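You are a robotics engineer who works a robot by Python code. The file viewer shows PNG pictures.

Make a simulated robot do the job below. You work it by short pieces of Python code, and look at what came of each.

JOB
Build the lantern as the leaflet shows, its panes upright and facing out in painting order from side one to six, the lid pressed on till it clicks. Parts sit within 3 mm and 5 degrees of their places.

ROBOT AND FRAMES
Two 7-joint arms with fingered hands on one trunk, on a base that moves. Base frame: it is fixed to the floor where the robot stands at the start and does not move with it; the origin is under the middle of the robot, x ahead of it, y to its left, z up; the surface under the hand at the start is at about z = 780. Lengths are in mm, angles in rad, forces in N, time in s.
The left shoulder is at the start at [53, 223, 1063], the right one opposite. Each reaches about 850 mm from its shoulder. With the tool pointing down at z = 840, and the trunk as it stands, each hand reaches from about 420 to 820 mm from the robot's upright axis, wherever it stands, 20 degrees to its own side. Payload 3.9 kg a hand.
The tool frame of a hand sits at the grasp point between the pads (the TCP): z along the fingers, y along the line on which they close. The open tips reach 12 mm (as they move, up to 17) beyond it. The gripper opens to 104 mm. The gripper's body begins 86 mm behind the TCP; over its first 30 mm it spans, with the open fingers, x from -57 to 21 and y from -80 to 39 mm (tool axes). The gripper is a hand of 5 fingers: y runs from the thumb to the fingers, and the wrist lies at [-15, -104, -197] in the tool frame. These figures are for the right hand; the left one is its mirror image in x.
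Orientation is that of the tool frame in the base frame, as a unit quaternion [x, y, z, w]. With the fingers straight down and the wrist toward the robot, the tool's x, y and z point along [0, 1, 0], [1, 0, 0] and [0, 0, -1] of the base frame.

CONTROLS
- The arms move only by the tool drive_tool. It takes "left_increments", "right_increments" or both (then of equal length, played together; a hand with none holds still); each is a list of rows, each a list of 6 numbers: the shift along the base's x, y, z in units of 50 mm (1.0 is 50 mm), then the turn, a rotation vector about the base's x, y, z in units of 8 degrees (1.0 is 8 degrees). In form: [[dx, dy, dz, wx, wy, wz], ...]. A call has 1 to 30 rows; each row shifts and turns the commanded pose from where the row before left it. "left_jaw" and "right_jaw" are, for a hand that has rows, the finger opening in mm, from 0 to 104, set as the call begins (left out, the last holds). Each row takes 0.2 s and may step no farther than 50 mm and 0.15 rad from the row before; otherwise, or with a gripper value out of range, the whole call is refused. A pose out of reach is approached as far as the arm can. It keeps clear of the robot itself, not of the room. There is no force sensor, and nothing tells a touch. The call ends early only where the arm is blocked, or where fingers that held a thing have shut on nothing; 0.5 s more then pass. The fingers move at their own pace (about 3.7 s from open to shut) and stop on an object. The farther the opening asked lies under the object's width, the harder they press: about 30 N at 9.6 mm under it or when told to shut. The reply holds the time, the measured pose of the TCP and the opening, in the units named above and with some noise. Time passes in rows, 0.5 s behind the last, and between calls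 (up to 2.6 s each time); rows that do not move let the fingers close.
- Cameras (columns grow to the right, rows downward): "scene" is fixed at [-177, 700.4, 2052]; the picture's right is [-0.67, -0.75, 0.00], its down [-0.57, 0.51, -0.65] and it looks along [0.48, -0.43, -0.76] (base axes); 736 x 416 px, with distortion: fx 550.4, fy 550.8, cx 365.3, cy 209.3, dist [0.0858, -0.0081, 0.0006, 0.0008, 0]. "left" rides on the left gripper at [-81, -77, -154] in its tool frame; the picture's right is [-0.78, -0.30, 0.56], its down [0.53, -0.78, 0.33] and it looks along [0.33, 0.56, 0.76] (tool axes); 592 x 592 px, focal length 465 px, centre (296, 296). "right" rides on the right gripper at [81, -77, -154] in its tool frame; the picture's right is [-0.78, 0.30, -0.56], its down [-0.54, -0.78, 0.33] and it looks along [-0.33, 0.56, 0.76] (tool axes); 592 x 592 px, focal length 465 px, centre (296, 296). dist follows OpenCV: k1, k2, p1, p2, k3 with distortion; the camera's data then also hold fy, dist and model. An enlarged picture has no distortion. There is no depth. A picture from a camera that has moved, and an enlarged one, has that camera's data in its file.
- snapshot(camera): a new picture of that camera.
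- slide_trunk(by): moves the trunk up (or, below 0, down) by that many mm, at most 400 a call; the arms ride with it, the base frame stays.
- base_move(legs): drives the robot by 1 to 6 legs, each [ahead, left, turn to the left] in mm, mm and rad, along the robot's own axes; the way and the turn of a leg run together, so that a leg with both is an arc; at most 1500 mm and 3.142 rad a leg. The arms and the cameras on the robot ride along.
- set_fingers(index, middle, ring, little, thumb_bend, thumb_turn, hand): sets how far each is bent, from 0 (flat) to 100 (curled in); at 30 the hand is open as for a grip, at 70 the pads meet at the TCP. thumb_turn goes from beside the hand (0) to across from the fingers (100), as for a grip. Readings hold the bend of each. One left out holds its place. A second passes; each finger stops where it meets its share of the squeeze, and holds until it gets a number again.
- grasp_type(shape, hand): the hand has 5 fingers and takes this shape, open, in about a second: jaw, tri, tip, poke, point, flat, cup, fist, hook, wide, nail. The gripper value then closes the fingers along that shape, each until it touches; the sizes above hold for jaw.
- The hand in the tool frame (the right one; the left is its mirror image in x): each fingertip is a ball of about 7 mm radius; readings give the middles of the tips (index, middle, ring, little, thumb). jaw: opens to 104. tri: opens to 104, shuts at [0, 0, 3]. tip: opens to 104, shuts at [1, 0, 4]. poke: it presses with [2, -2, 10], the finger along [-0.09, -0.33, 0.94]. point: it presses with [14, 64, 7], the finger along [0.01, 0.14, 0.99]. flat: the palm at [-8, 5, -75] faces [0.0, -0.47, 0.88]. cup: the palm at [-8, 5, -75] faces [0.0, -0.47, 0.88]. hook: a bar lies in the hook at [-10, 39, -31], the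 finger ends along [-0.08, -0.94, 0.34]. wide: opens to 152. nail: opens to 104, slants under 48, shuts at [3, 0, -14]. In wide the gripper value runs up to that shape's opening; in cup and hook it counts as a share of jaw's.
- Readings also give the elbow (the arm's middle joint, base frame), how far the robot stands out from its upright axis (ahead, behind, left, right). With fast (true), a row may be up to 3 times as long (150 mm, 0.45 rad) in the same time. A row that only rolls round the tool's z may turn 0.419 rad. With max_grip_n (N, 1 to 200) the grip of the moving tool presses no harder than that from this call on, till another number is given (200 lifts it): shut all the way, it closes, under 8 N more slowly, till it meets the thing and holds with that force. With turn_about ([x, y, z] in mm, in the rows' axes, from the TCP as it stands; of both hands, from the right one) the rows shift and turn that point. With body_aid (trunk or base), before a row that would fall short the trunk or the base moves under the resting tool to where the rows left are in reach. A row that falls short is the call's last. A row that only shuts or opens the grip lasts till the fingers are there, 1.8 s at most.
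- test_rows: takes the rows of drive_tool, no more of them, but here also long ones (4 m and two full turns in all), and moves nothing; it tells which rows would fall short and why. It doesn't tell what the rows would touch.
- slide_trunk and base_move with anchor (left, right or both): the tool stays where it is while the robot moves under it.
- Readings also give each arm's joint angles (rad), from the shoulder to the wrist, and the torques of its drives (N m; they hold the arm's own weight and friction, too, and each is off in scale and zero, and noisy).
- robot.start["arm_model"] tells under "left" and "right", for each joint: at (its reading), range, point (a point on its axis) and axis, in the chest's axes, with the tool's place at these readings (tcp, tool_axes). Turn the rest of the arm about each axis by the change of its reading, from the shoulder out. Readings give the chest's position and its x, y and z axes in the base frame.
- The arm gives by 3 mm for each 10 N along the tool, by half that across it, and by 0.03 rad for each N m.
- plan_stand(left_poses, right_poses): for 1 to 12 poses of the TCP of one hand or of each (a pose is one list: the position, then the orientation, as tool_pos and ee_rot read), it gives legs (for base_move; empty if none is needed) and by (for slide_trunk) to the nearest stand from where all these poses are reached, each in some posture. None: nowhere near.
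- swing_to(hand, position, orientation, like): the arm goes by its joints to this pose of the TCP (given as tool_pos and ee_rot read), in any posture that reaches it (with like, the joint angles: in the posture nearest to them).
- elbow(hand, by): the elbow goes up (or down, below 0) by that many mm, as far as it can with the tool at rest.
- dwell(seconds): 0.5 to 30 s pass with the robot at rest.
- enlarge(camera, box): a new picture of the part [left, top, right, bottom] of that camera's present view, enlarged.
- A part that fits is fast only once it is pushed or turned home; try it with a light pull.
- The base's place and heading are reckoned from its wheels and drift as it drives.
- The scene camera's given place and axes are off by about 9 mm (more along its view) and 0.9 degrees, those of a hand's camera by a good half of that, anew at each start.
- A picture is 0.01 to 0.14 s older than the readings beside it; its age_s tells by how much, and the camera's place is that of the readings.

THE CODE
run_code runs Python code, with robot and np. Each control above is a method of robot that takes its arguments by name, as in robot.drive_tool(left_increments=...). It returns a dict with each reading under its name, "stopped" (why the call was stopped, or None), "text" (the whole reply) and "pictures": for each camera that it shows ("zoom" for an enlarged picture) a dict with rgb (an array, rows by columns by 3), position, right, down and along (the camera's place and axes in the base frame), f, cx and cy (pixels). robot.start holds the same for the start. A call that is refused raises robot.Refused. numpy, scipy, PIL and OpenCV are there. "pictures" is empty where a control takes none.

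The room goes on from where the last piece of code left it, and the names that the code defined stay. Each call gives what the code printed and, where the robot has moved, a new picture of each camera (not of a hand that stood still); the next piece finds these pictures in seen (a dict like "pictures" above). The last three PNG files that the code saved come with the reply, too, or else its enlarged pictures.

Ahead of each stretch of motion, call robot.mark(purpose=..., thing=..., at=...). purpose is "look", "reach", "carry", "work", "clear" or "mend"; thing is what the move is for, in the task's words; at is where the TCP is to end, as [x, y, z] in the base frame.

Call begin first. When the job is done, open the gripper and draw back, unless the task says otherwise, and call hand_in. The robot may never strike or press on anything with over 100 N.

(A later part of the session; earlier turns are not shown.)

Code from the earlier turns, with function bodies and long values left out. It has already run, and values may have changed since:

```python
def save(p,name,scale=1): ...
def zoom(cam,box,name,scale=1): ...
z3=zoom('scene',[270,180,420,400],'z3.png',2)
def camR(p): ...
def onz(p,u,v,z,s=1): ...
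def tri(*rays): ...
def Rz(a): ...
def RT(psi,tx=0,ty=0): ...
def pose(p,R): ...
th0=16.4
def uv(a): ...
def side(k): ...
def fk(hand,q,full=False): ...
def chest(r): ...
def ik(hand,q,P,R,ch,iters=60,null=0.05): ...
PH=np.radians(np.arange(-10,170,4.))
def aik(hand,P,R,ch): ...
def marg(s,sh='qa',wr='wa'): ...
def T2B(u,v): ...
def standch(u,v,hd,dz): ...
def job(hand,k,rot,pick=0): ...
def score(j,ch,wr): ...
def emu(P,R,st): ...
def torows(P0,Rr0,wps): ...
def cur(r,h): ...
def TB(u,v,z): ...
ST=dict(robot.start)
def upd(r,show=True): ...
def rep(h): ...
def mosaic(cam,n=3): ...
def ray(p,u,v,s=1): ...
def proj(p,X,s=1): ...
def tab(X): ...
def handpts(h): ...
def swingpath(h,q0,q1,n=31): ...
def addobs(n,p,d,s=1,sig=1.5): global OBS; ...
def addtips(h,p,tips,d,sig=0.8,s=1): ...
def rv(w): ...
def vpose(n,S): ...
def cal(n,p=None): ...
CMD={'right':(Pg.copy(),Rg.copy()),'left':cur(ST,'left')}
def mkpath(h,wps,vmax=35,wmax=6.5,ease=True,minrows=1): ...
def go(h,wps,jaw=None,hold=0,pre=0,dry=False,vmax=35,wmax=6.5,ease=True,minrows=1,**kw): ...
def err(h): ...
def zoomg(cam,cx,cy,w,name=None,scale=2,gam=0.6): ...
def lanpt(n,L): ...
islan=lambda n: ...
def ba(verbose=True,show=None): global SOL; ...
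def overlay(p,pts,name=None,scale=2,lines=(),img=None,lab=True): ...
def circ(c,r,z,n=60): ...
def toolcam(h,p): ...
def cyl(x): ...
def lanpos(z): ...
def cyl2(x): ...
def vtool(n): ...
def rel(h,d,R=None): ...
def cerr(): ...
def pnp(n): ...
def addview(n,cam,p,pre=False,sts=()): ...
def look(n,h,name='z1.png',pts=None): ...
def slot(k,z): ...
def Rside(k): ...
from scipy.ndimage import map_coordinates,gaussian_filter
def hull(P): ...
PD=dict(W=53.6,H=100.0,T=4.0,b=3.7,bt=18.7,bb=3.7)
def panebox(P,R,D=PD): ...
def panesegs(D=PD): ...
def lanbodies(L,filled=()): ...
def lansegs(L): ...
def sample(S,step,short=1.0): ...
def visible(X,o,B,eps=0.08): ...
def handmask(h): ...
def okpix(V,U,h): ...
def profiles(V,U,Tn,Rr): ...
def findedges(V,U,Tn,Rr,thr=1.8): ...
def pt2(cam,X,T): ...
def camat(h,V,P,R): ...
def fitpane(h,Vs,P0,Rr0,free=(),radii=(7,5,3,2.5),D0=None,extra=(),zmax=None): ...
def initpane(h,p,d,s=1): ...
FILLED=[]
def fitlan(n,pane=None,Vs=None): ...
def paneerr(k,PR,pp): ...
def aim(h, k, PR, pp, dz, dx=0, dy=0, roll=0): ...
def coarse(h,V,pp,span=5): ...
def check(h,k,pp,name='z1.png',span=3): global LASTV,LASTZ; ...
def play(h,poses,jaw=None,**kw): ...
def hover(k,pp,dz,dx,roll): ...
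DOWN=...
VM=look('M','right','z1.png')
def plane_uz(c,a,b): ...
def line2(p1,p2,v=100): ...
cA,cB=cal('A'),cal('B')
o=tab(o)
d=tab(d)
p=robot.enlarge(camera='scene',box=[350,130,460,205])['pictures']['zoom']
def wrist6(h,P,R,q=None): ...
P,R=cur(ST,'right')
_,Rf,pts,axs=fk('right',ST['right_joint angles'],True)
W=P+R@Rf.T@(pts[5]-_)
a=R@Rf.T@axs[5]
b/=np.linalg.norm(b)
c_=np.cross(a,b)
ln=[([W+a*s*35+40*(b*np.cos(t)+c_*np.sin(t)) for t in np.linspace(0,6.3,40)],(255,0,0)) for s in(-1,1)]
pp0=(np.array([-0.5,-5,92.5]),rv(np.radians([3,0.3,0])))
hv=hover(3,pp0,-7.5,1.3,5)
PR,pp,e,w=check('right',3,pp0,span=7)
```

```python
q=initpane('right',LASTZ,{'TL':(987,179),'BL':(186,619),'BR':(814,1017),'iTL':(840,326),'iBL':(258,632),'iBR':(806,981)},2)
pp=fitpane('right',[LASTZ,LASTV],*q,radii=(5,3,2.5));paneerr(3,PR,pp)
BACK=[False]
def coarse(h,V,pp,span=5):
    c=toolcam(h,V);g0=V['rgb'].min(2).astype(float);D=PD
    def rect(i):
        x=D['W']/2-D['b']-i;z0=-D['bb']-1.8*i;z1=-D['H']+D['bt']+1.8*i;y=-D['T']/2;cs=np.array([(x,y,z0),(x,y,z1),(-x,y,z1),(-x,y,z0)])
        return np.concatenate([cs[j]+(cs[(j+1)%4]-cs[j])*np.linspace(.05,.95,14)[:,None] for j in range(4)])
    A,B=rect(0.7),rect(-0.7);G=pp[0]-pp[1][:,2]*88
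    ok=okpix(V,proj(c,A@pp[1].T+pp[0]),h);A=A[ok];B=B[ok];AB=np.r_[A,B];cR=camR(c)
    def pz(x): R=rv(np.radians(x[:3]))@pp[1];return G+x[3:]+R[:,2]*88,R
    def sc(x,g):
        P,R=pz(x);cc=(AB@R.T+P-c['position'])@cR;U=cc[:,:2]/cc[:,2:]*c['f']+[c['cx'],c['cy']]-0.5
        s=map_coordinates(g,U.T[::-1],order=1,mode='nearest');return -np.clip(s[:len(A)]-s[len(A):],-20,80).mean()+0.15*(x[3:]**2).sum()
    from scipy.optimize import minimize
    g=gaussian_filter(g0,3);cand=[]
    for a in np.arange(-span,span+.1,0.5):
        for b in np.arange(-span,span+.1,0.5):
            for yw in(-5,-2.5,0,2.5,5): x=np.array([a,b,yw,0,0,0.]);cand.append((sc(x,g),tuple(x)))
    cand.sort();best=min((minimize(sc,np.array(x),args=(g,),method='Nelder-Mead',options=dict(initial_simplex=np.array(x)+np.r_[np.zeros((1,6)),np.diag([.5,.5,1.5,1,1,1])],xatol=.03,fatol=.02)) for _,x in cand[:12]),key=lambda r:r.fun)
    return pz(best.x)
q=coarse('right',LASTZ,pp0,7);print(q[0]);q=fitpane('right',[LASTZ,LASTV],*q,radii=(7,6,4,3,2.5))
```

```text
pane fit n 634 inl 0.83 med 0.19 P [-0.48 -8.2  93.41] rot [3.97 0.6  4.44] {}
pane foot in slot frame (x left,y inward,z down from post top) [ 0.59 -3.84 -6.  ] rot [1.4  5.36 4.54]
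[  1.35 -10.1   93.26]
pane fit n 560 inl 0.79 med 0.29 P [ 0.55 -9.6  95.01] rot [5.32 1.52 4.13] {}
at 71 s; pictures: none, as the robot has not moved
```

```python
seq=[(-5.6,.8,-2.4,5),(-4.8,1.2,-.6,5),(-3.6,1.4,.5,5)]
r=go('right',[aim('right',3,PR,pp,*seq[-1])],minrows=3)
PR,pp,e,w=check('right',3,pp,span=0)
```

```text
right t 72.1 pos [390.2 296.9 993.8] tab [458.15 174.65 993.8 ] psi 140.34 z [-0.108, -0.009, -0.994] gap 3.7 
  q [1.461, 0.0, -1.204, 0.953, 1.939, -1.583, -1.169] elbow [370.7, -29.2, 1127.5] 
  bend [70.0, 71.0, 100.0, 100.0, 67.0, 100.0] tips [[9.1, 6.2, 2.9], [-9.2, 4.2, 4.0], [-24.7, -4.6, -65.8], [-36.8, -6.4, -69.1], [0.1, -9.4, 2.2]] 
  tq [22.65, -0.83, 7.44, 2.67, 1.3, 0.0, 0.13]
  meas-cmd [ 1.11 -0.06  0.03] rot deg [-0.14  0.   -0.11] chest [-37.7, 66.4, 1170.8]
lantern fit n 565 inl 0.93 med 0.15 dP [-0.38  0.85  0.3 ] drot [0.11 0.05 0.1 ] true-cmd [1.24 1.37 0.33]
pane fit n 634 inl 0.9 med 0.21 P [-0.48 -8.29 93.36] rot [4.01 0.59 4.44] {}
lantern fit n 565 inl 0.93 med 0.15 dP [-0.38  0.85  0.3 ] drot [0.11 0.05 0.1 ] true-cmd [1.24 1.37 0.33]
pane foot in slot frame (x left,y inward,z down from post top) [ 0.54  1.63 -4.41] rot [-0.19  5.09 -0.2 ]
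at 72 s; pictures: scene, right, z1.png
```

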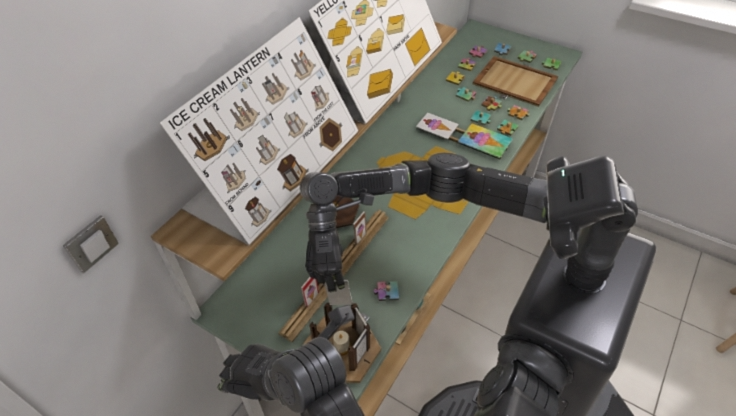

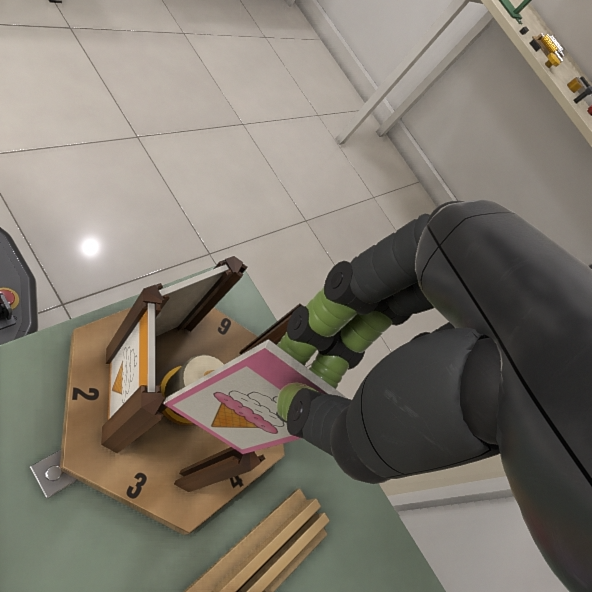

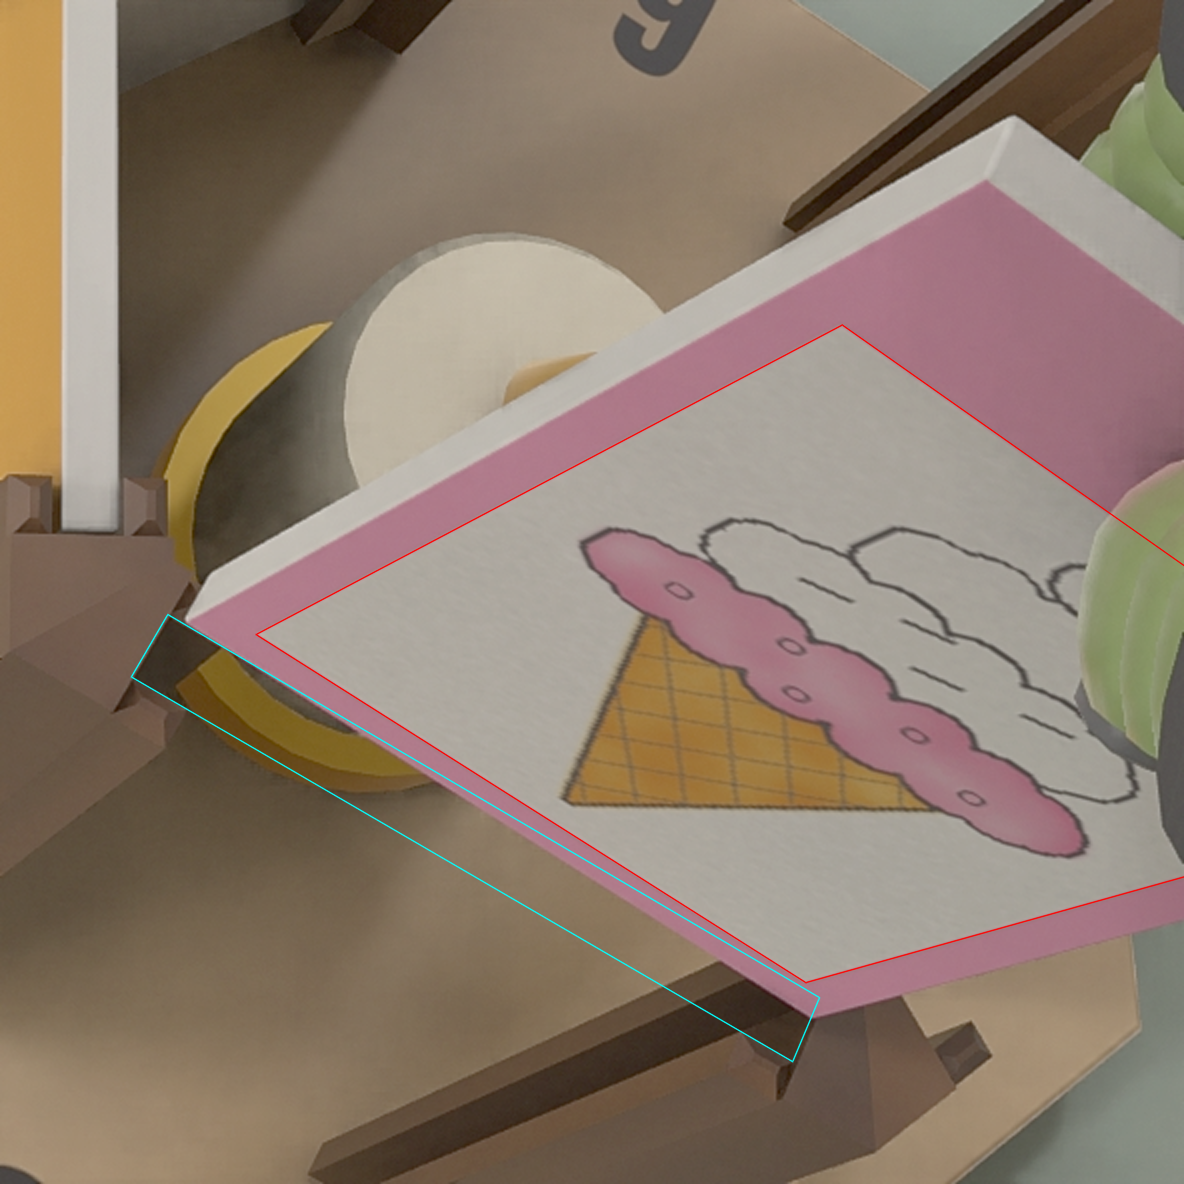

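```python
def blend(h,PR,mean,w=0.5): return (CMD[h][0]+(1-w)*(PR[0]-CMD[h][0])+w*TB(*mean),PR[1])
seq=[(-3,1.4,.4,5),(-1,1.5,.3,5),(0.9,1.3,.3,5),(1.4,-.2,.3,5),(1.8,-1.4,.3,5),(4,-1.4,.3,4.7),(7,-1.1,.3,4)]
PRa=blend('right',PR,(0.7,0.4,-0.2))
r=play('right',[aim('right',3,PRa,pp,*s) for s in seq])
PR,pp,e,w=check('right',3,pp,span=0)
```

```text
right t 73.8 pos [390.2 296.8 982.1] tab [458.12 174.55 982.1 ] psi 140.07 z [-0.098, 0.003, -0.995] gap 3.2 
  q [1.436, 0.017, -1.208, 0.986, 1.918, -1.553, -1.171] elbow [371.1, -32.8, 1119.1] 
  bend [70.0, 71.0, 100.0, 100.0, 67.0, 100.0] tips [[9.1, 6.2, 2.9], [-7.6, 5.1, 4.5], [-24.7, -4.6, -65.8], [-36.8, -6.4, -69.1], [0.1, -9.4, 2.2]] 
  tq [22.37, -0.85, 7.34, 3.13, 1.25, 0.17, 0.22]
  meas-cmd [ 0.41  0.31 -0.62] rot deg [-0.06  0.31 -0.26] chest [-37.7, 66.3, 1170.7]
lantern fit n 588 inl 0.9 med 0.15 dP [-0.3   0.5  -0.33] drot [ 0.05 -0.    0.06] true-cmd [ 0.36  1.27 -0.51]
pane fit n 614 inl 0.83 med 0.18 P [ 0.66 -9.25 93.41] rot [4.69 1.35 3.63] {}
lantern fit n 582 inl 0.9 med 0.15 dP [-0.3   0.49 -0.34] drot [ 0.05 -0.    0.06] true-cmd [ 0.36  1.27 -0.52]
pane foot in slot frame (x left,y inward,z down from post top) [0.64 0.12 7.62] rot [ 0.54  4.9  -0.62]
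at 74 s; pictures: scene, right, z1.png
```

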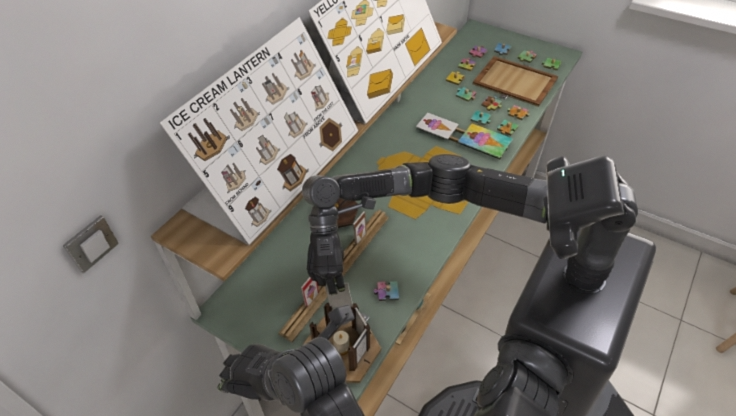

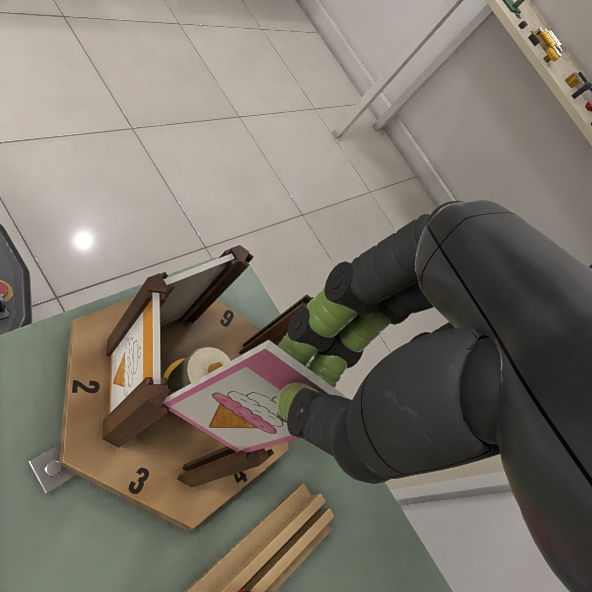

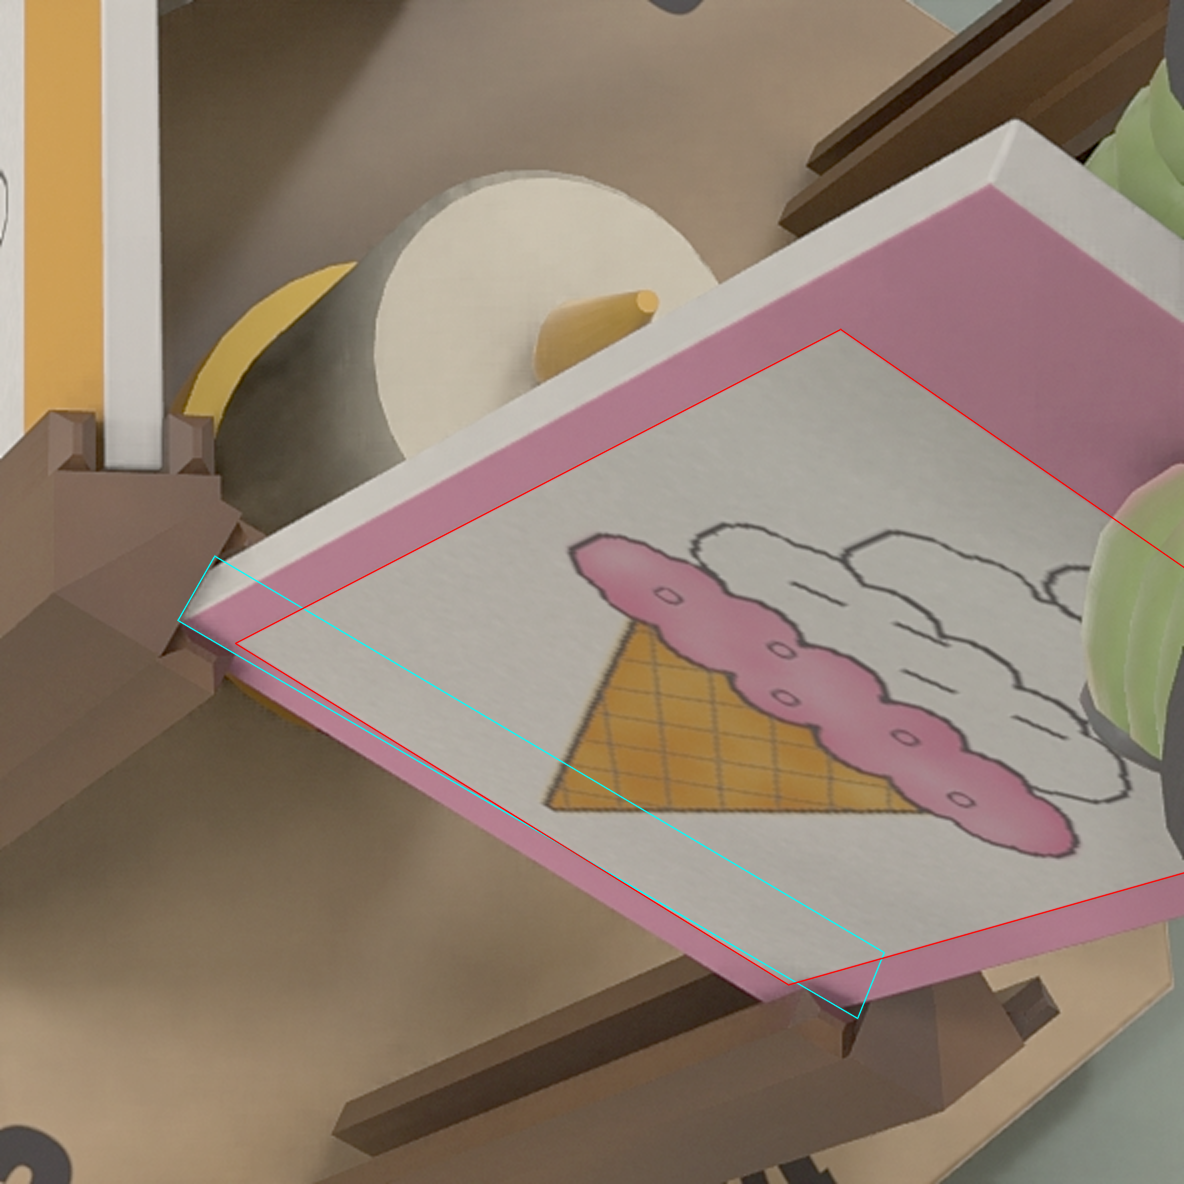

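```python
PRa=blend('right',PR,(0.7,0.4,-0.2));ps_=[aim('right',3,PRa,pp,s[0],s[1]+0.3,s[2],s[3]) for s in DOWN]
print('wrist',tab(ps_[-1][0]+ps_[-1][1]@np.array([-15,-104.5,-197.2])))
r=play('right',ps_)
z=zoomg('right',225,400,170,'z1.png')
ch=chest(ST)
for nm,P,dp in (('pick4',TB(564,71,879),0),('s5-120',slot(5,990),-120),('s5-120lo',slot(5,886),-120),('s5+60',slot(5,886),60),('s5+60hi',slot(5,1000),60),('s4',slot(4,1000),0),('s4lo',slot(4,886),0),('pick5',TB(564,-87,879),0),('s6',slot(6,1000),-60),('s6lo',slot(6,886),-60)):
    s=aik('left',P,RT(th0+dp,-4),ch);ma,qa=marg(s,'qa');mb,qb=marg(s,'qb');print(nm,'\n a',ma[3:36:3],qa[np.argmax(ma)],'\n b',mb[3:36:3],qb[np.argmax(mb)])
print(np.degrees(PH[3:36:3]))
```

```text
wrist [ 525.25   75.6  1077.14]
right t 76.3 pos [385.  290.9 887.6] tab [451.47 170.36 887.6 ] psi 140.07 z [-0.041, 0.074, -0.996] gap 3.2 
  q [1.26, 0.096, -1.26, 1.11, 1.81, -1.37, -1.265] elbow [365.1, -62.3, 1061.8] 
  bend [70.0, 71.0, 100.0, 100.0, 67.0, 100.0] tips [[8.0, 5.6, 3.4], [-7.6, 5.1, 4.5], [-24.7, -4.6, -65.8], [-36.8, -6.4, -69.1], [-0.8, -10.1, 1.5]] 
  tq [21.23, -2.79, 7.56, 3.53, 1.14, 0.19, 0.2]
  meas-cmd [ 0.16  0.22 -0.79] rot deg [ 0.01  0.01 -0.04] chest [-37.8, 66.2, 1171.1]
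pick4 
 a [0.14 0.27 0.38 0.47 0.5  0.55 0.62 0.67 0.66 0.6  0.42] [ 1.39  0.27 -1.58  1.52  0.65 -1.3   1.38] 
 b [-2.48 -2.61 -2.72 -1.12 -1.01 -0.88 -0.74 -0.6  -0.46 -0.36 -0.42] [-1.47  2.93  1.17  1.52  0.86 -1.09  1.61]
s5-120 
 a [-0.48 -0.35 -0.21 -0.07  0.06  0.2   0.32  0.44  0.45  0.28  0.1 ] [ 1.7   0.78 -1.68  1.38  2.35 -1.5  -1.54] 
 b [-1.02 -1.02 -0.99 -0.94 -0.85 -0.73 -0.58 -0.41 -0.23 -0.06  0.07] [-1.08  2.48  0.83  1.38  2.77 -1.32 -1.81]
s5-120lo 
 a [-0.35 -0.24 -0.11  0.02  0.16  0.29  0.42  0.54  0.57  0.38  0.18] [ 1.47  0.76 -1.64  1.34  2.24 -1.39 -1.65] 
 b [-1.2  -1.2  -1.17 -1.12 -1.05 -0.94 -0.8  -0.63 -0.46 -0.3  -0.16] [-1.21  2.58  0.64  1.34  2.9  -1.15 -2.04]
s5+60 
 a [-0.02 -0.14 -0.22 -0.26 -0.26 -0.21 -0.13 -0.01  0.12  0.28  0.34] [ 1.84  0.46 -2.16  1.92  1.17 -1.62  2.54] 
 b [-2.62 -1.48 -1.4  -1.3  -1.17 -1.01 -0.83 -0.63 -0.44 -0.26 -0.15] [-1.3   2.68  0.98  1.92  1.17 -1.62  2.54]
s5+60hi 
 a [-0.23 -0.36 -0.46 -0.51 -0.49 -0.42 -0.3  -0.16 -0.    0.17  0.35] [ 2.19  0.45 -2.2   1.97  1.45 -1.6   2.42] 
 b [-2.55 -2.71 -1.15 -1.05 -0.93 -0.79 -0.61 -0.42 -0.22 -0.02 -0.1 ] [-1.18  2.59  1.22  1.97  1.3  -1.84  2.37]
s4 
 a [-0.02 -0.02  0.01  0.07  0.16  0.27  0.4   0.42  0.42  0.42  0.31] [ 1.4   0.77 -1.26  2.09  0.84 -1.56  1.21] 
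 b [-2.65 -1.27 -1.21 -1.13 -1.01 -0.86 -0.66 -0.42 -0.17  0.06  0.07] [-1.03  2.43  1.04  2.09  1.05 -1.1   1.55]
s4lo 
 a [0.32 0.31 0.33 0.36 0.42 0.46 0.46 0.46 0.46 0.46 0.25] [ 0.81  0.65 -0.91  2.05  0.42 -1.54  0.99] 
 b [-2.7  -1.56 -1.5  -1.41 -1.29 -1.12 -0.92 -0.68 -0.44 -0.22 -0.04] [-1.15  2.57  0.76  2.05  0.7  -0.94  1.9 ]
pick5 
 a [-0.14 -0.06  0.01  0.07  0.12  0.16  0.18  0.18  0.17  0.14  0.1 ] [ 1.37 -0.22 -1.56  1.01  0.64 -1.3   1.36] 
 b [-2.2  -2.28 -2.35 -2.41 -2.46 -2.5  -2.52 -2.52 -2.51 -2.48 -2.44] [-2.38 -2.51  2.8   1.01 -0.61 -1.31  0.59]
s6 
 a [-0.21 -0.05  0.13  0.31  0.39  0.39  0.39  0.39  0.39  0.12 -0.15] [ 0.7   0.82 -0.28  2.12  1.42 -1.57 -0.2 ] 
 b [-1.33 -1.36 -1.36 -1.33 -1.27 -1.14 -0.88 -0.43  0.07  0.39  0.37] [-0.74  2.05  0.69  2.12  2.03 -0.59 -0.36]
s6lo 
 a [ 0.01  0.16  0.31  0.44  0.44  0.44  0.44  0.44  0.44  0.29 -0.03] [ 0.34  0.63 -0.15  2.08  1.16 -1.53 -0.46] 
 b [-1.64 -1.66 -1.67 -1.65 -1.6  -1.49 -1.29 -0.93 -0.45 -0.07  0.16] [-0.9   2.26  0.4   2.08  2.23 -0.14 -0.68]
[  2.  14.  26.  38.  50.  62.  74.  86.  98. 110. 122.]
at 76 s; pictures: scene, right, z1.png
```

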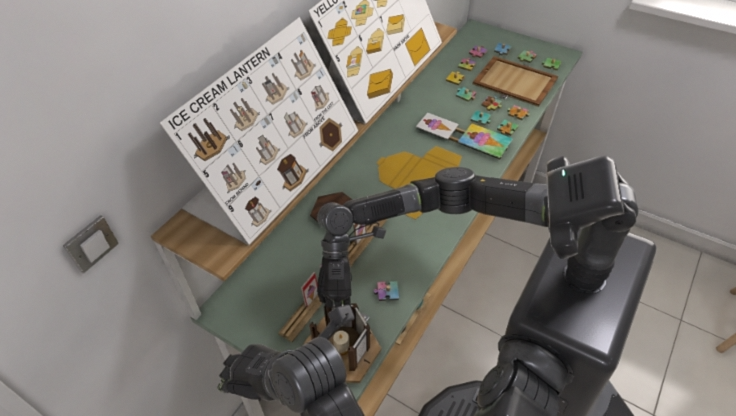

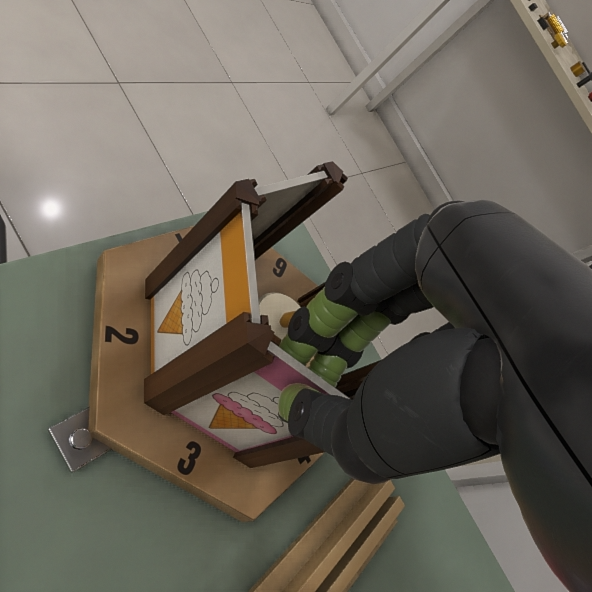

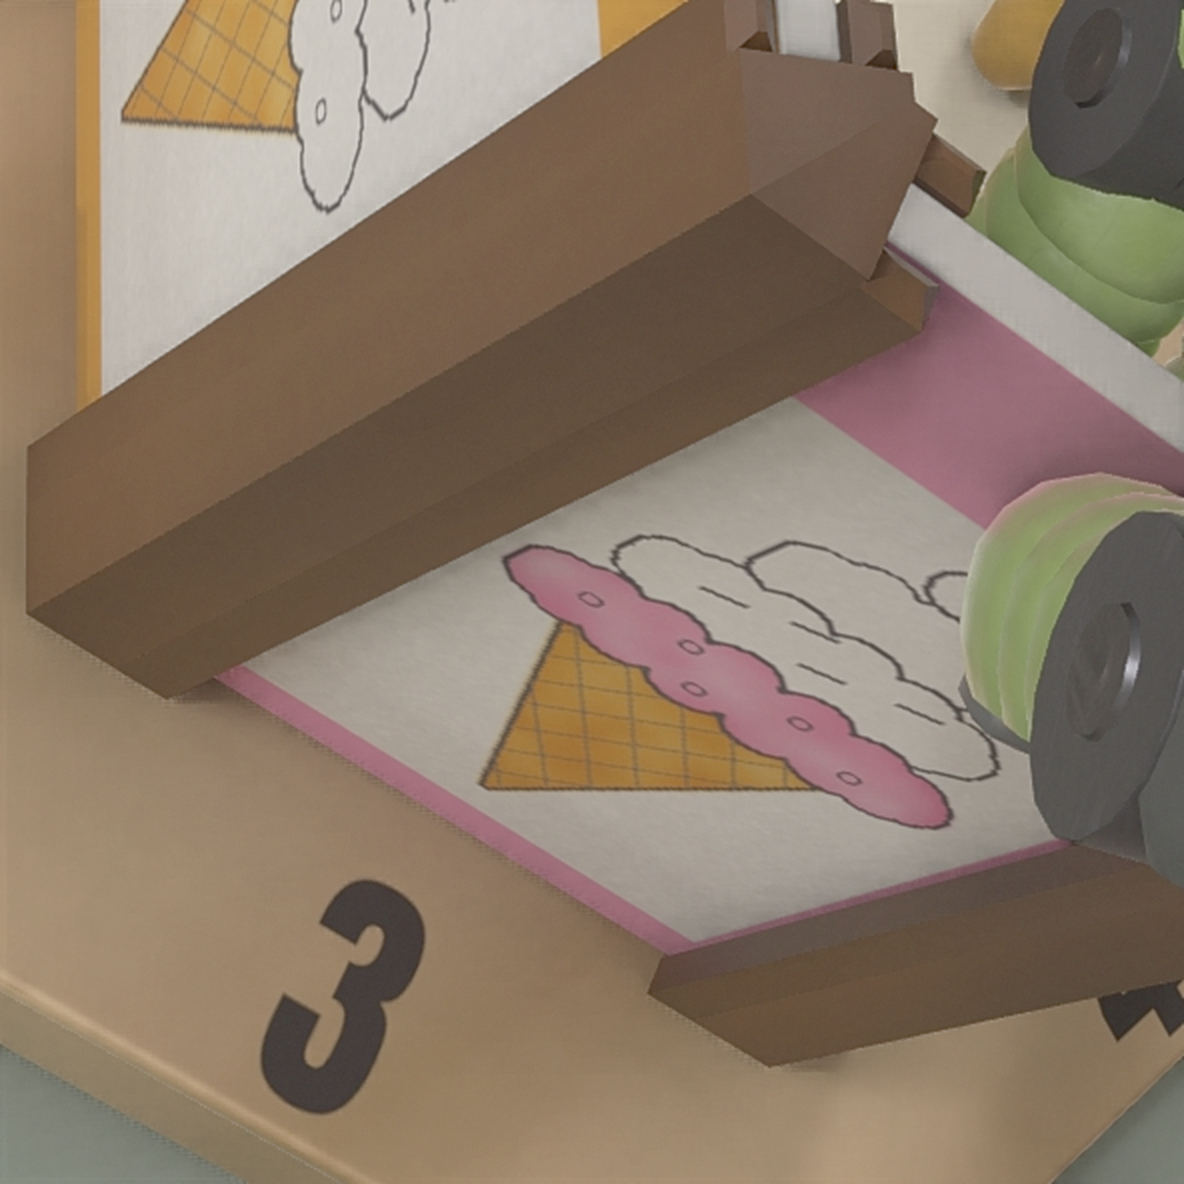

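```python
CMD['left']=(cur(ST,'left')[0],RT(16.67))
rep('left')
parkR=(TB(470,-350,965),RT(th0+15))
def RL(dp,tx=-4,ty=0): return RT(th0+dp,tx,ty)
wl=[(TB(365,470,1180),RL(0,0)),(TB(425,300,1040),RL(-5,0)),(TB(560,73,918),RL(0,0)),(TB(564,71,879),RL(0,0)),(TB(564,71,908),RL(0,0)),(TB(500,100,1000),RL(-25)),(slot(5,1000),RL(-120,-4,-5)),(slot(5,886),RL(-120)),(slot(5,925),RL(-120)),(slot(5,930),RL(-30)),(slot(5,920),RL(60,0)),(slot(5,886),RL(60,0)),(slot(5,1000),RL(60,0)),(slot(4,1000),RL(0,-4,-5)),(slot(4,886),RL(0)),(slot(4,925),RL(0)),(TB(560,-87,918),RL(0,0)),(TB(564,-87,879),RL(0,0)),(TB(564,-87,908),RL(0,0)),(TB(490,50,1000),RL(-35)),(slot(5,1000),RL(-120,-4,-5)),(slot(5,886),RL(-120))]
wr=[(CMD['right'][0]+[0,0,36],CMD['right'][1])]+[parkR]*(len(wl)-1)
print(robot.test_rows(left_increments=torows(*CMD['left'],wl),right_increments=torows(*CMD['right'],wr))['text'])
```

```text
left t 76.3 pos [ 202.6  575.7 1198.5] tab [ 356.9   495.07 1198.5 ] psi 16.67 z [-0.001, -0.002, -1.0] gap 103.6 
  q [0.464, 1.869, 0.145, 1.953, 1.81, -1.386, 0.414] elbow [-177.2, 582.2, 1269.8] 
  bend [30.0, 30.0, 30.0, 30.0, 30.0, 97.0] tips [[-6.2, 58.2, 2.6], [10.9, 58.4, 3.9], [28.0, 60.7, 0.2], [43.2, 56.9, -19.8], [0.7, -59.2, 1.7]] 
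  tq [6.14, 11.07, 5.5, -3.08, -0.15, 0.75, -0.03]
left hand would fall short: row 3, 4, 5, 6, 7, 8, 10, 11, 12, 13, 14, 15, 16, 17, 18, 19, 20, 21, 22 (row 3: joint 1, 2 at its end (1 is at the shoulder); short by 130.0 mm and 0.052 rad; another posture of the arm reaches the last pose; with body_aid the robot looks for a place from which the rows are in reach)
left fingertips at the last pose, as now bent (base frame): [[342.0, 329.0, 887.0], [358.0, 324.0, 886.0], [374.0, 319.0, 891.0], [390.0, 320.0, 909.0], [375.0, 441.0, 880.0]]
right fingertips at the last pose, as now bent (base frame): [[551.0, -193.0, 962.0], [558.0, -207.0, 961.0], [559.0, -227.0, 1031.0], [564.0, -238.0, 1035.0], [542.0, -209.0, 963.0]]
at 76 s; pictures: scene
```

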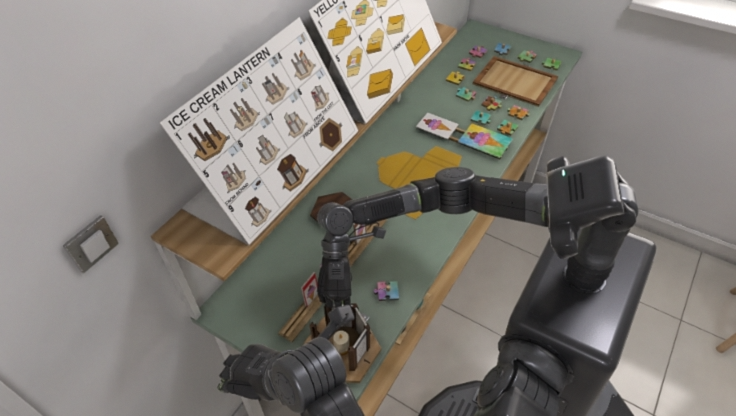

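```python
for first in ((TB(400,560,1100),RL(-10,0)),(TB(380,490,1080),RL(-5,0)),(TB(400,450,1060),RL(0,0))):
    w2=[first]+wl[1:]
    print(robot.test_rows(left_increments=torows(*CMD['left'],w2),right_increments=torows(*CMD['right'],wr))['text'].split('fingertips')[0])
q0=np.array(ST['left_joint angles']);PgL=TB(440,290,1020);RgL=RL(-5,0)
s=aik('left',PgL,RgL,ch);m,q=marg(s)
for i in (20,22,24):
    tr,dev=swingpath('left',q0,q[i]);print(q[i],m[i],tr[np.argmax(tr[:,3])],tr[:,2].min(),dev)
```

```text
every row is in reach
left 
every row is in reach
left 
left hand would fall short: row 3, 4, 5, 6, 7, 8, 10, 11, 12, 13, 14, 15, 16, 17, 18, 19, 20, 21, 22 (row 3: joint 1, 2 at its end (1 is at the shoulder); short by 133.0 mm and 0.052 rad; another posture of the arm reaches the last pose; with body_aid the robot looks for a place from which the rows are in reach)
left 
[ 1.22  0.99 -0.92  2.2   1.03 -1.59  0.94] 0.30839971130451627 [ 440.1   290.51 1020.73  513.56  327.25 1030.86] 1020.7328844164315 71.55636483973825
[ 1.41  1.05 -1.16  2.2   1.08 -1.48  1.  ] 0.30839971130451627 [ 440.11  290.51 1020.73  513.57  327.25 1030.86] 1020.7310771584365 67.87471167024663
[ 1.65  1.08 -1.44  2.2   1.12 -1.36  1.06] 0.30839971130451627 [ 440.12  290.51 1020.73  513.58  327.25 1030.86] 1020.731225789808 63.78388295924213
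at 76 s; pictures: scene
```

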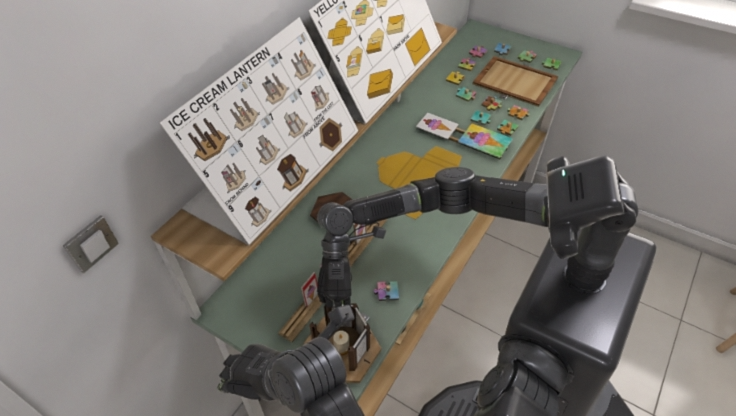

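```python
FILLED.append(3)
robot.mark(purpose='clear',thing='pink pane (side three)',at=parkR[0].tolist())
r=go('right',[],jaw=22,hold=1)
r=go('right',[(CMD['right'][0]+[0,0,38],CMD['right'][1],18),(TB(450,0,960),RT(th0+80)),parkR],vmax=42,wmax=7.5)
robot.mark(purpose='reach',thing='purple pane (side four)',at=TB(564.5,70.7,879).tolist())
r=upd(robot.grasp_type(shape='tri',hand='left'))
PgL=TB(445,225,1005);RgL=RL(0,0);s=aik('left',PgL,RgL,chest(ST));m,q=marg(s);tr,dev=swingpath('left',np.array(ST['left_joint angles']),q[23]);print(tr[:,3].max(),tr[:,2].min(),dev)
assert tr[:,3].max()<550 and tr[:,2].min()>990
ps_=pose(PgL,RgL);r=upd(robot.swing_to(hand='left',position=ps_[:3],orientation=ps_[3:],like=q[23].tolist()));CMD['left']=(PgL,RgL);rep('left');err('left')
VN=look('N','left')
```

```text
right t 77.9 pos [385.  291.  887.8] tab [451.5  170.46 887.8 ] psi 140.07 z [-0.041, 0.074, -0.996] gap 22.0 
  q [1.26, 0.096, -1.26, 1.11, 1.81, -1.37, -1.264] elbow [365.1, -62.3, 1061.8] 
  bend [61.0, 61.0, 97.0, 97.0, 61.0, 100.0] tips [[9.0, 17.9, 4.5], [-8.1, 19.0, 3.8], [-24.9, -5.7, -58.0], [-36.7, -8.0, -63.2], [-0.9, -19.1, 3.2]] 
  tq [21.52, -2.01, 7.75, 3.74, 1.22, 0.15, 0.2]
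  meas-cmd [ 0.19  0.32 -0.59] rot deg [ 0.01  0.01 -0.04] chest [-37.9, 66.2, 1171.1]
right t 82.6 pos [ 551.5 -202.1  964.5] tab [ 472.   -349.59  964.5 ] psi 31.18 z [-0.003, 0.002, -1.0] gap 22.1 
  q [1.183, 1.44, -1.117, 1.784, 1.471, -0.969, 0.093] elbow [214.3, -428.4, 1153.9] 
  bend [61.0, 61.0, 95.0, 96.0, 60.0, 100.0] tips [[9.0, 17.9, 4.5], [-8.1, 19.0, 3.8], [-25.3, -7.1, -55.1], [-36.5, -9.0, -62.4], [-0.9, -19.1, 3.2]] 
  tq [11.99, 6.83, 9.88, 0.88, -0.08, 0.62, 0.24]
  meas-cmd [ 2.    0.41 -0.5 ] rot deg [ 0.16  0.16 -0.22] chest [-37.5, 64.2, 1172.1]
515.1849893901955 1005.6209730594954 82.03438607353947
left t 87.1 pos [ 362.5  342.5 1006.3] tab [ 444.45  226.22 1006.3 ] psi 16.51 z [-0.003, -0.0, -1.0] gap 102.3 
  q [1.461, 0.827, -1.281, 2.189, 0.963, -1.6, 1.269] elbow [96.1, 576.0, 1141.5] 
  bend [31.0, 30.0, 95.0, 96.0, 30.0, 97.0] tips [[-7.4, 58.1, 2.3], [8.9, 59.5, 4.7], [25.7, -7.3, -55.4], [35.6, -9.1, -61.6], [-0.1, -60.3, 2.6]] 
  tq [13.75, 0.68, 6.12, -0.31, -0.56, 0.24, -0.06]
  meas-cmd [-0.55  1.22  1.3 ] rot deg [0.02 0.16 0.11] chest [-35.5, 64.7, 1171.1]
at 87 s; pictures: scene, right, left, z1.png
```

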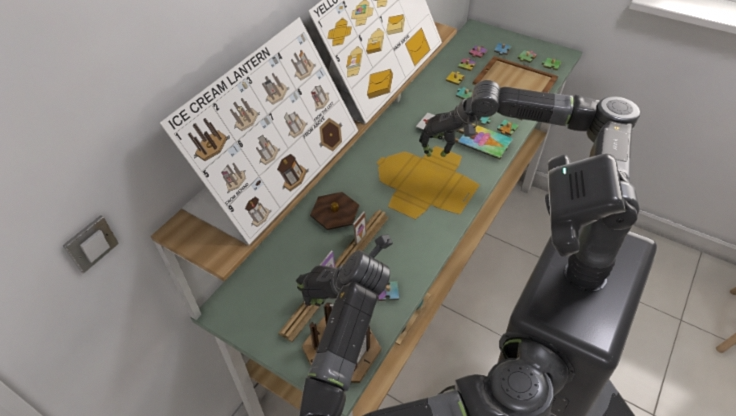

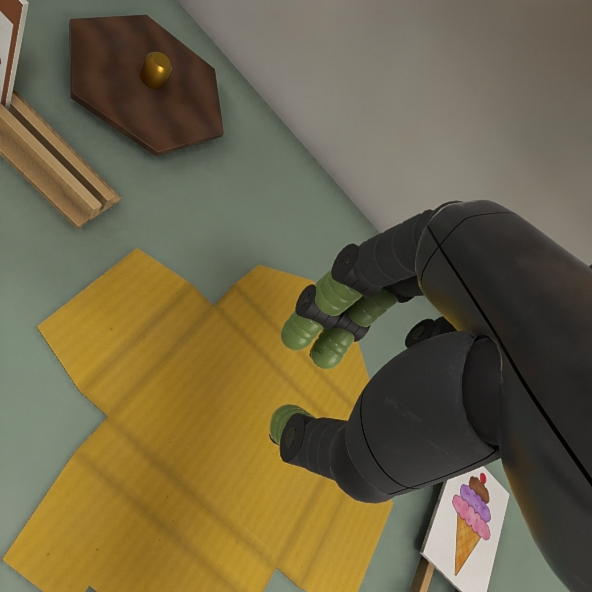

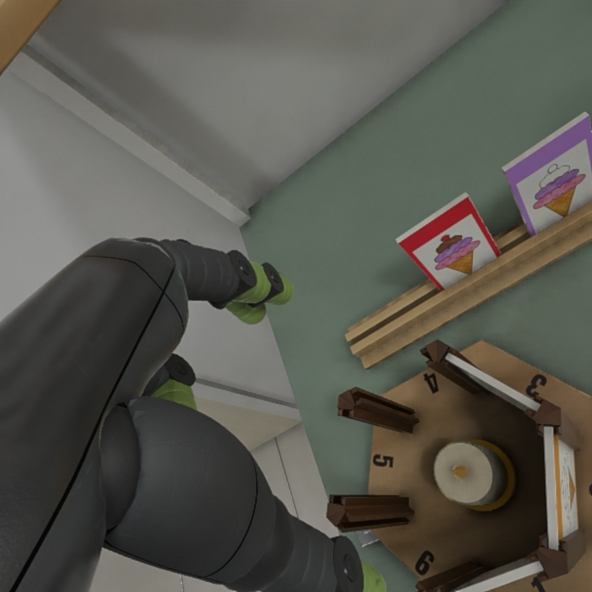

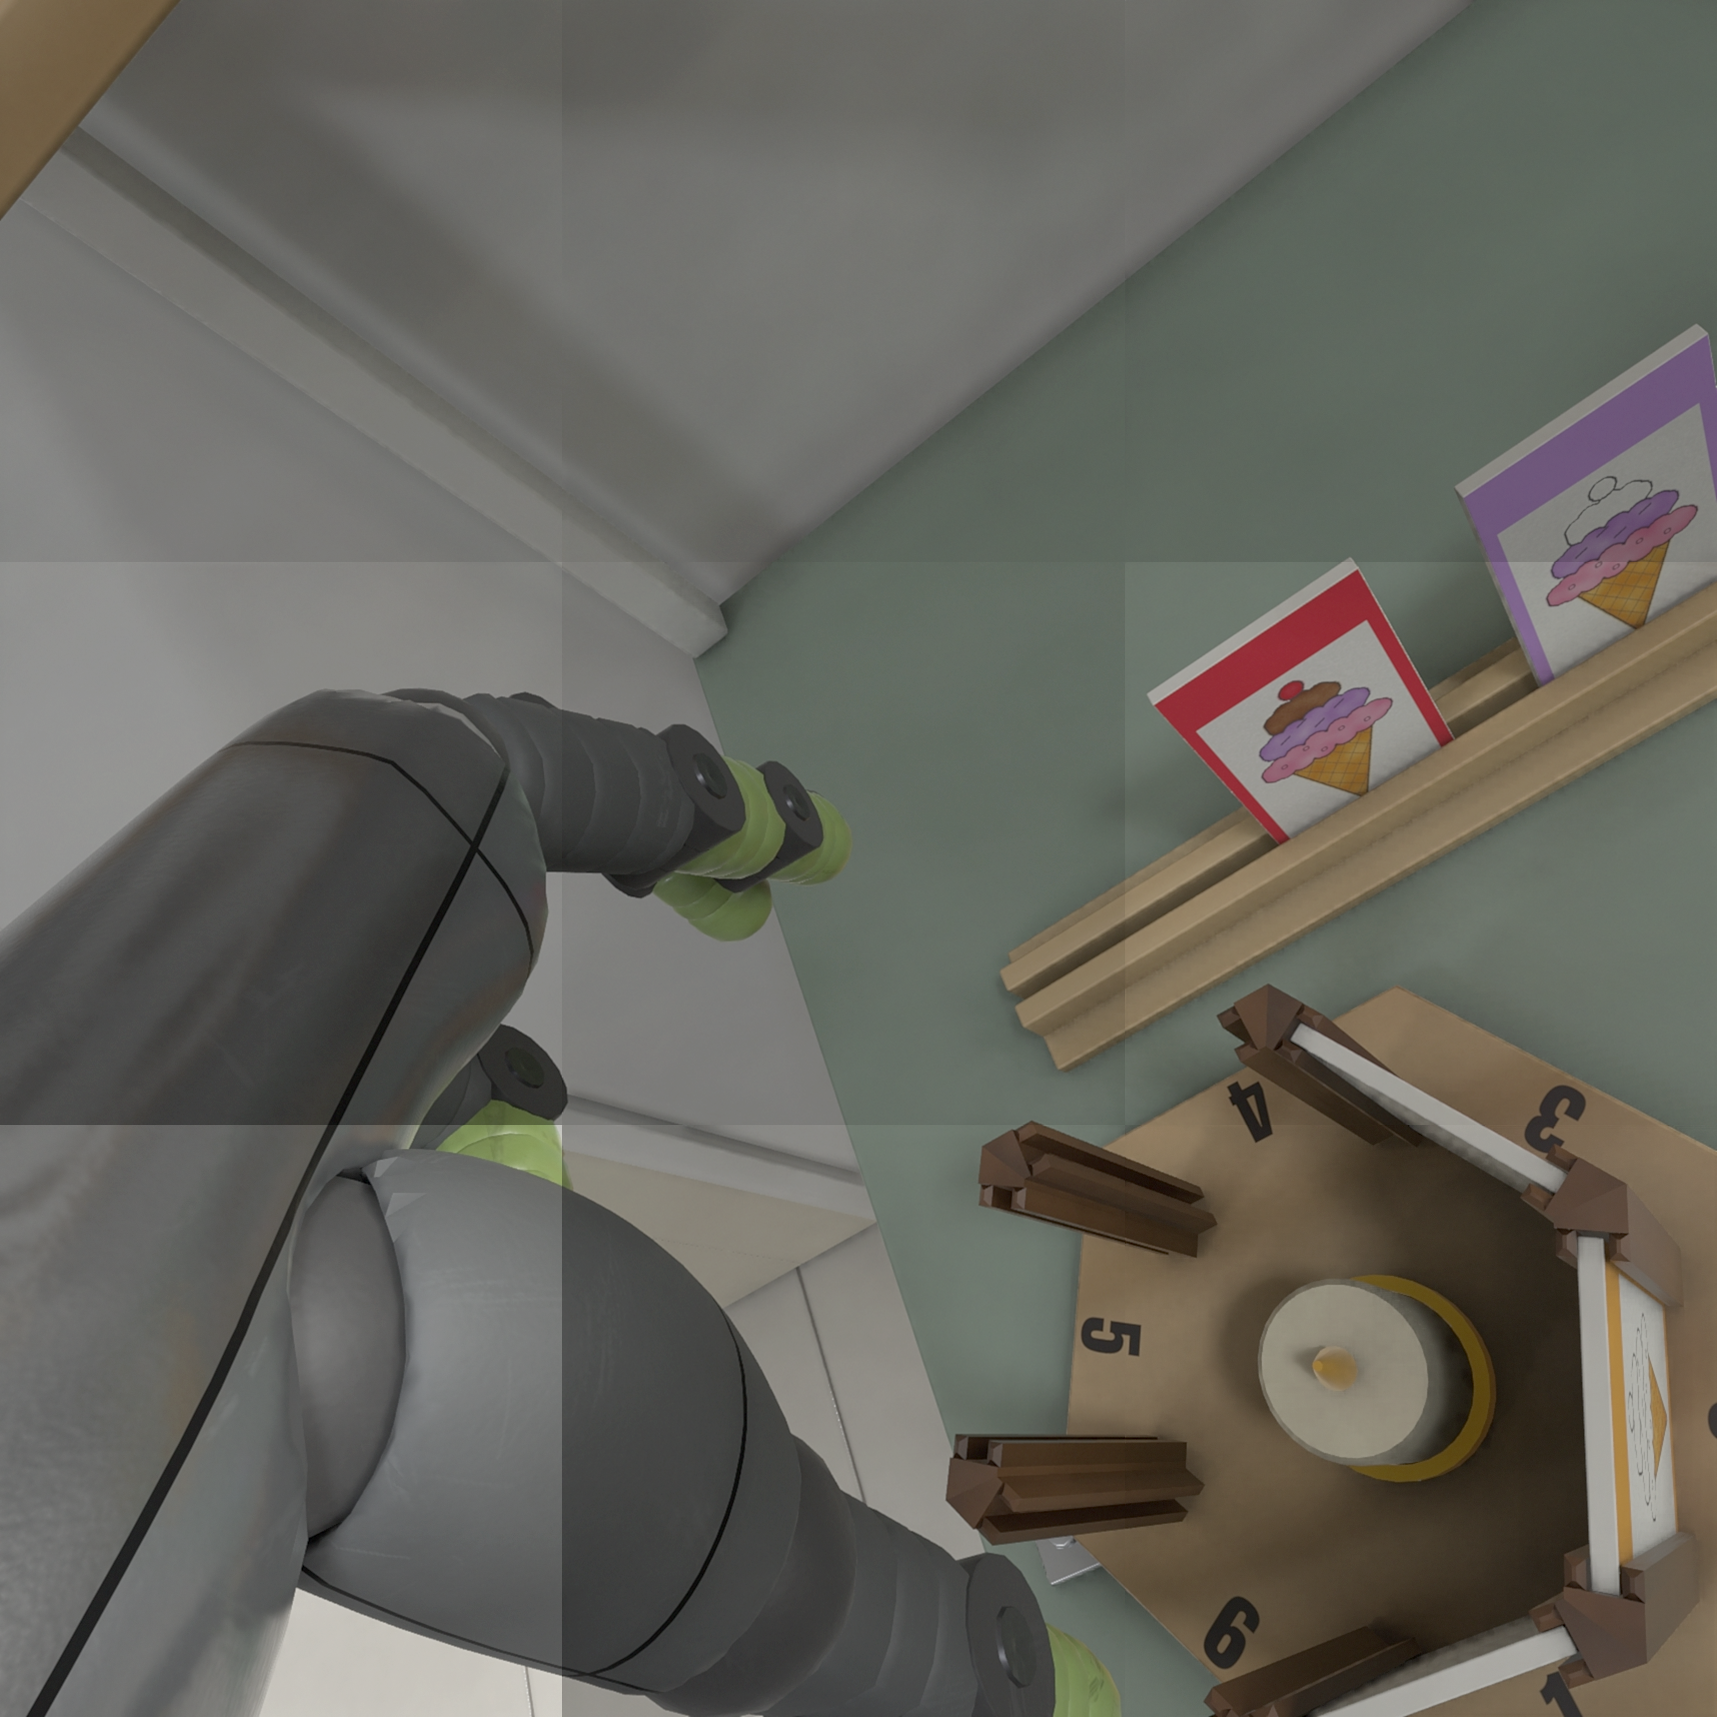

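```python
addobs('N',VN,{'6TL':(1154,705),'6TR':(1359,568),'6iTL':(1196,731),'6iTR':(1367,619),'6ch':(1291,691),'4TL':(1464,497),'4TR':(1706,333),'4iTL':(1497,534),'4iTR':(1699,403),'4ch':(1603,489),'V3t':(1269,984),'V4t':(980,1148),'V5t':(946,1495),'L4+3b':(1217,1222),'L5-3b':(1199,1234),'L5-2b':(1198,1257),'L5+2b':(1186,1442),'L6-3b':(1204,1487),'L6-0b':(1187,1518),'L6-0t':(990,1544),'L4-0t':(1218,1017),'V2t':(1627,1185),'V1t':(1646,1658),'n5a':(1140,1356),'n5b':(1141,1325),'n4a':(1273,1133),'n4b':(1256,1142),'brL2':(1051,1583)},1,1.3)
addtips('left',VN,ST['left_fingertips'],{0:(808,840),1:(728,898)},1.0)
addobs('M',VM,{'5TL':(191,648),'5TR':(603,902),'5iTL':(185,738),'5iTR':(516,935),'5ch':(345,864),'l0':(423,526),'l1':(633,371),'l2':(891,501),'knob':(799,606)},1,1.3)
VO=look('O','right',None);o1=zoomg('right',146,90,180,'z1.png')
sd=ba(False,show=r'^([456]T|l\d|knob)')
```

```text
cam_right [ 3.57 -2.04  1.21  2.33  0.96  3.81] +- [0.34 0.4  0.58 0.79 0.8  1.23] rms 
cam_left [-1.   14.39  2.    3.93 -1.44  0.61] +- [0.57 0.64 0.66 1.58 1.51 1.88] rms 
cam_scene [  4.19  -6.69  -5.49   5.87 -11.25   4.31] +- [2.81 2.99 2.84 2.28 2.14 1.39] rms 
pre [0.54 0.15 1.66] +- [0.66 0.89 1.62] rms 
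lan [347.56 330.85  16.22 794.17 894.91 896.13  55.96   5.01   2.96  23.    27.42] +- [0.43 0.32 0.07 0.75 0.66 0.66 0.09 0.04 0.02 0.04 0.05] rms 
v_K [ 0.  0. -0.  0.  0. -0.] +-  rms 
v_M [-0.44 -0.4  -0.24 -0.28  0.98  0.52] +-  rms 0.36
v_N [-0.06  0.05 -0.19  0.72 -0.05  0.15] +-  rms 3.01
v_O [ 0. -0. -0.  0.  0. -0.] +-  rms 
  outlier A knob [3.46 0.84]
  outlier N V5t [0.59 3.11]
  outlier N L5-3b [-1.01 17.79]
  outlier N L5-2b [-8.37 -0.72]
  outlier N L5+2b [-6.91 -2.24]
lan centre [426.83 219.26   0.  ]
4TL [566.23  97.61 886.07] [0.59 0.35 0.83]
4TR [566.22  44.01 885.98] [0.67 0.35 1.01]
5TL [565.47 -60.19 886.46] [0.6  0.37 0.86]
5TR [ 565.91 -114.09  885.64] [0.74 0.39 1.  ]
6TL [566.66 176.64 885.59] [0.65 0.39 0.88]
6TR [566.43 122.87 885.61] [0.69 0.38 1.  ]
knob [ 689.24 -139.56  817.58] [1.35 0.53 1.38]
l0 [667.   -67.22 793.32] [1.03 0.51 1.28]
l1 [741.12 -84.73 793.32] [1.13 0.56 1.18]
l2 [ 763.98 -157.36  792.65] [1.45 0.63 1.36]
l3 [ 711.32 -212.25  793.34] [1.64 0.8  1.62]
l4 [ 635.62 -192.46  796.06] [1.88 1.12 2.47]
l5 [ 608.78 -113.92  807.46] [ 7.47  5.81 12.18]
at 87 s; pictures: z1.png
```

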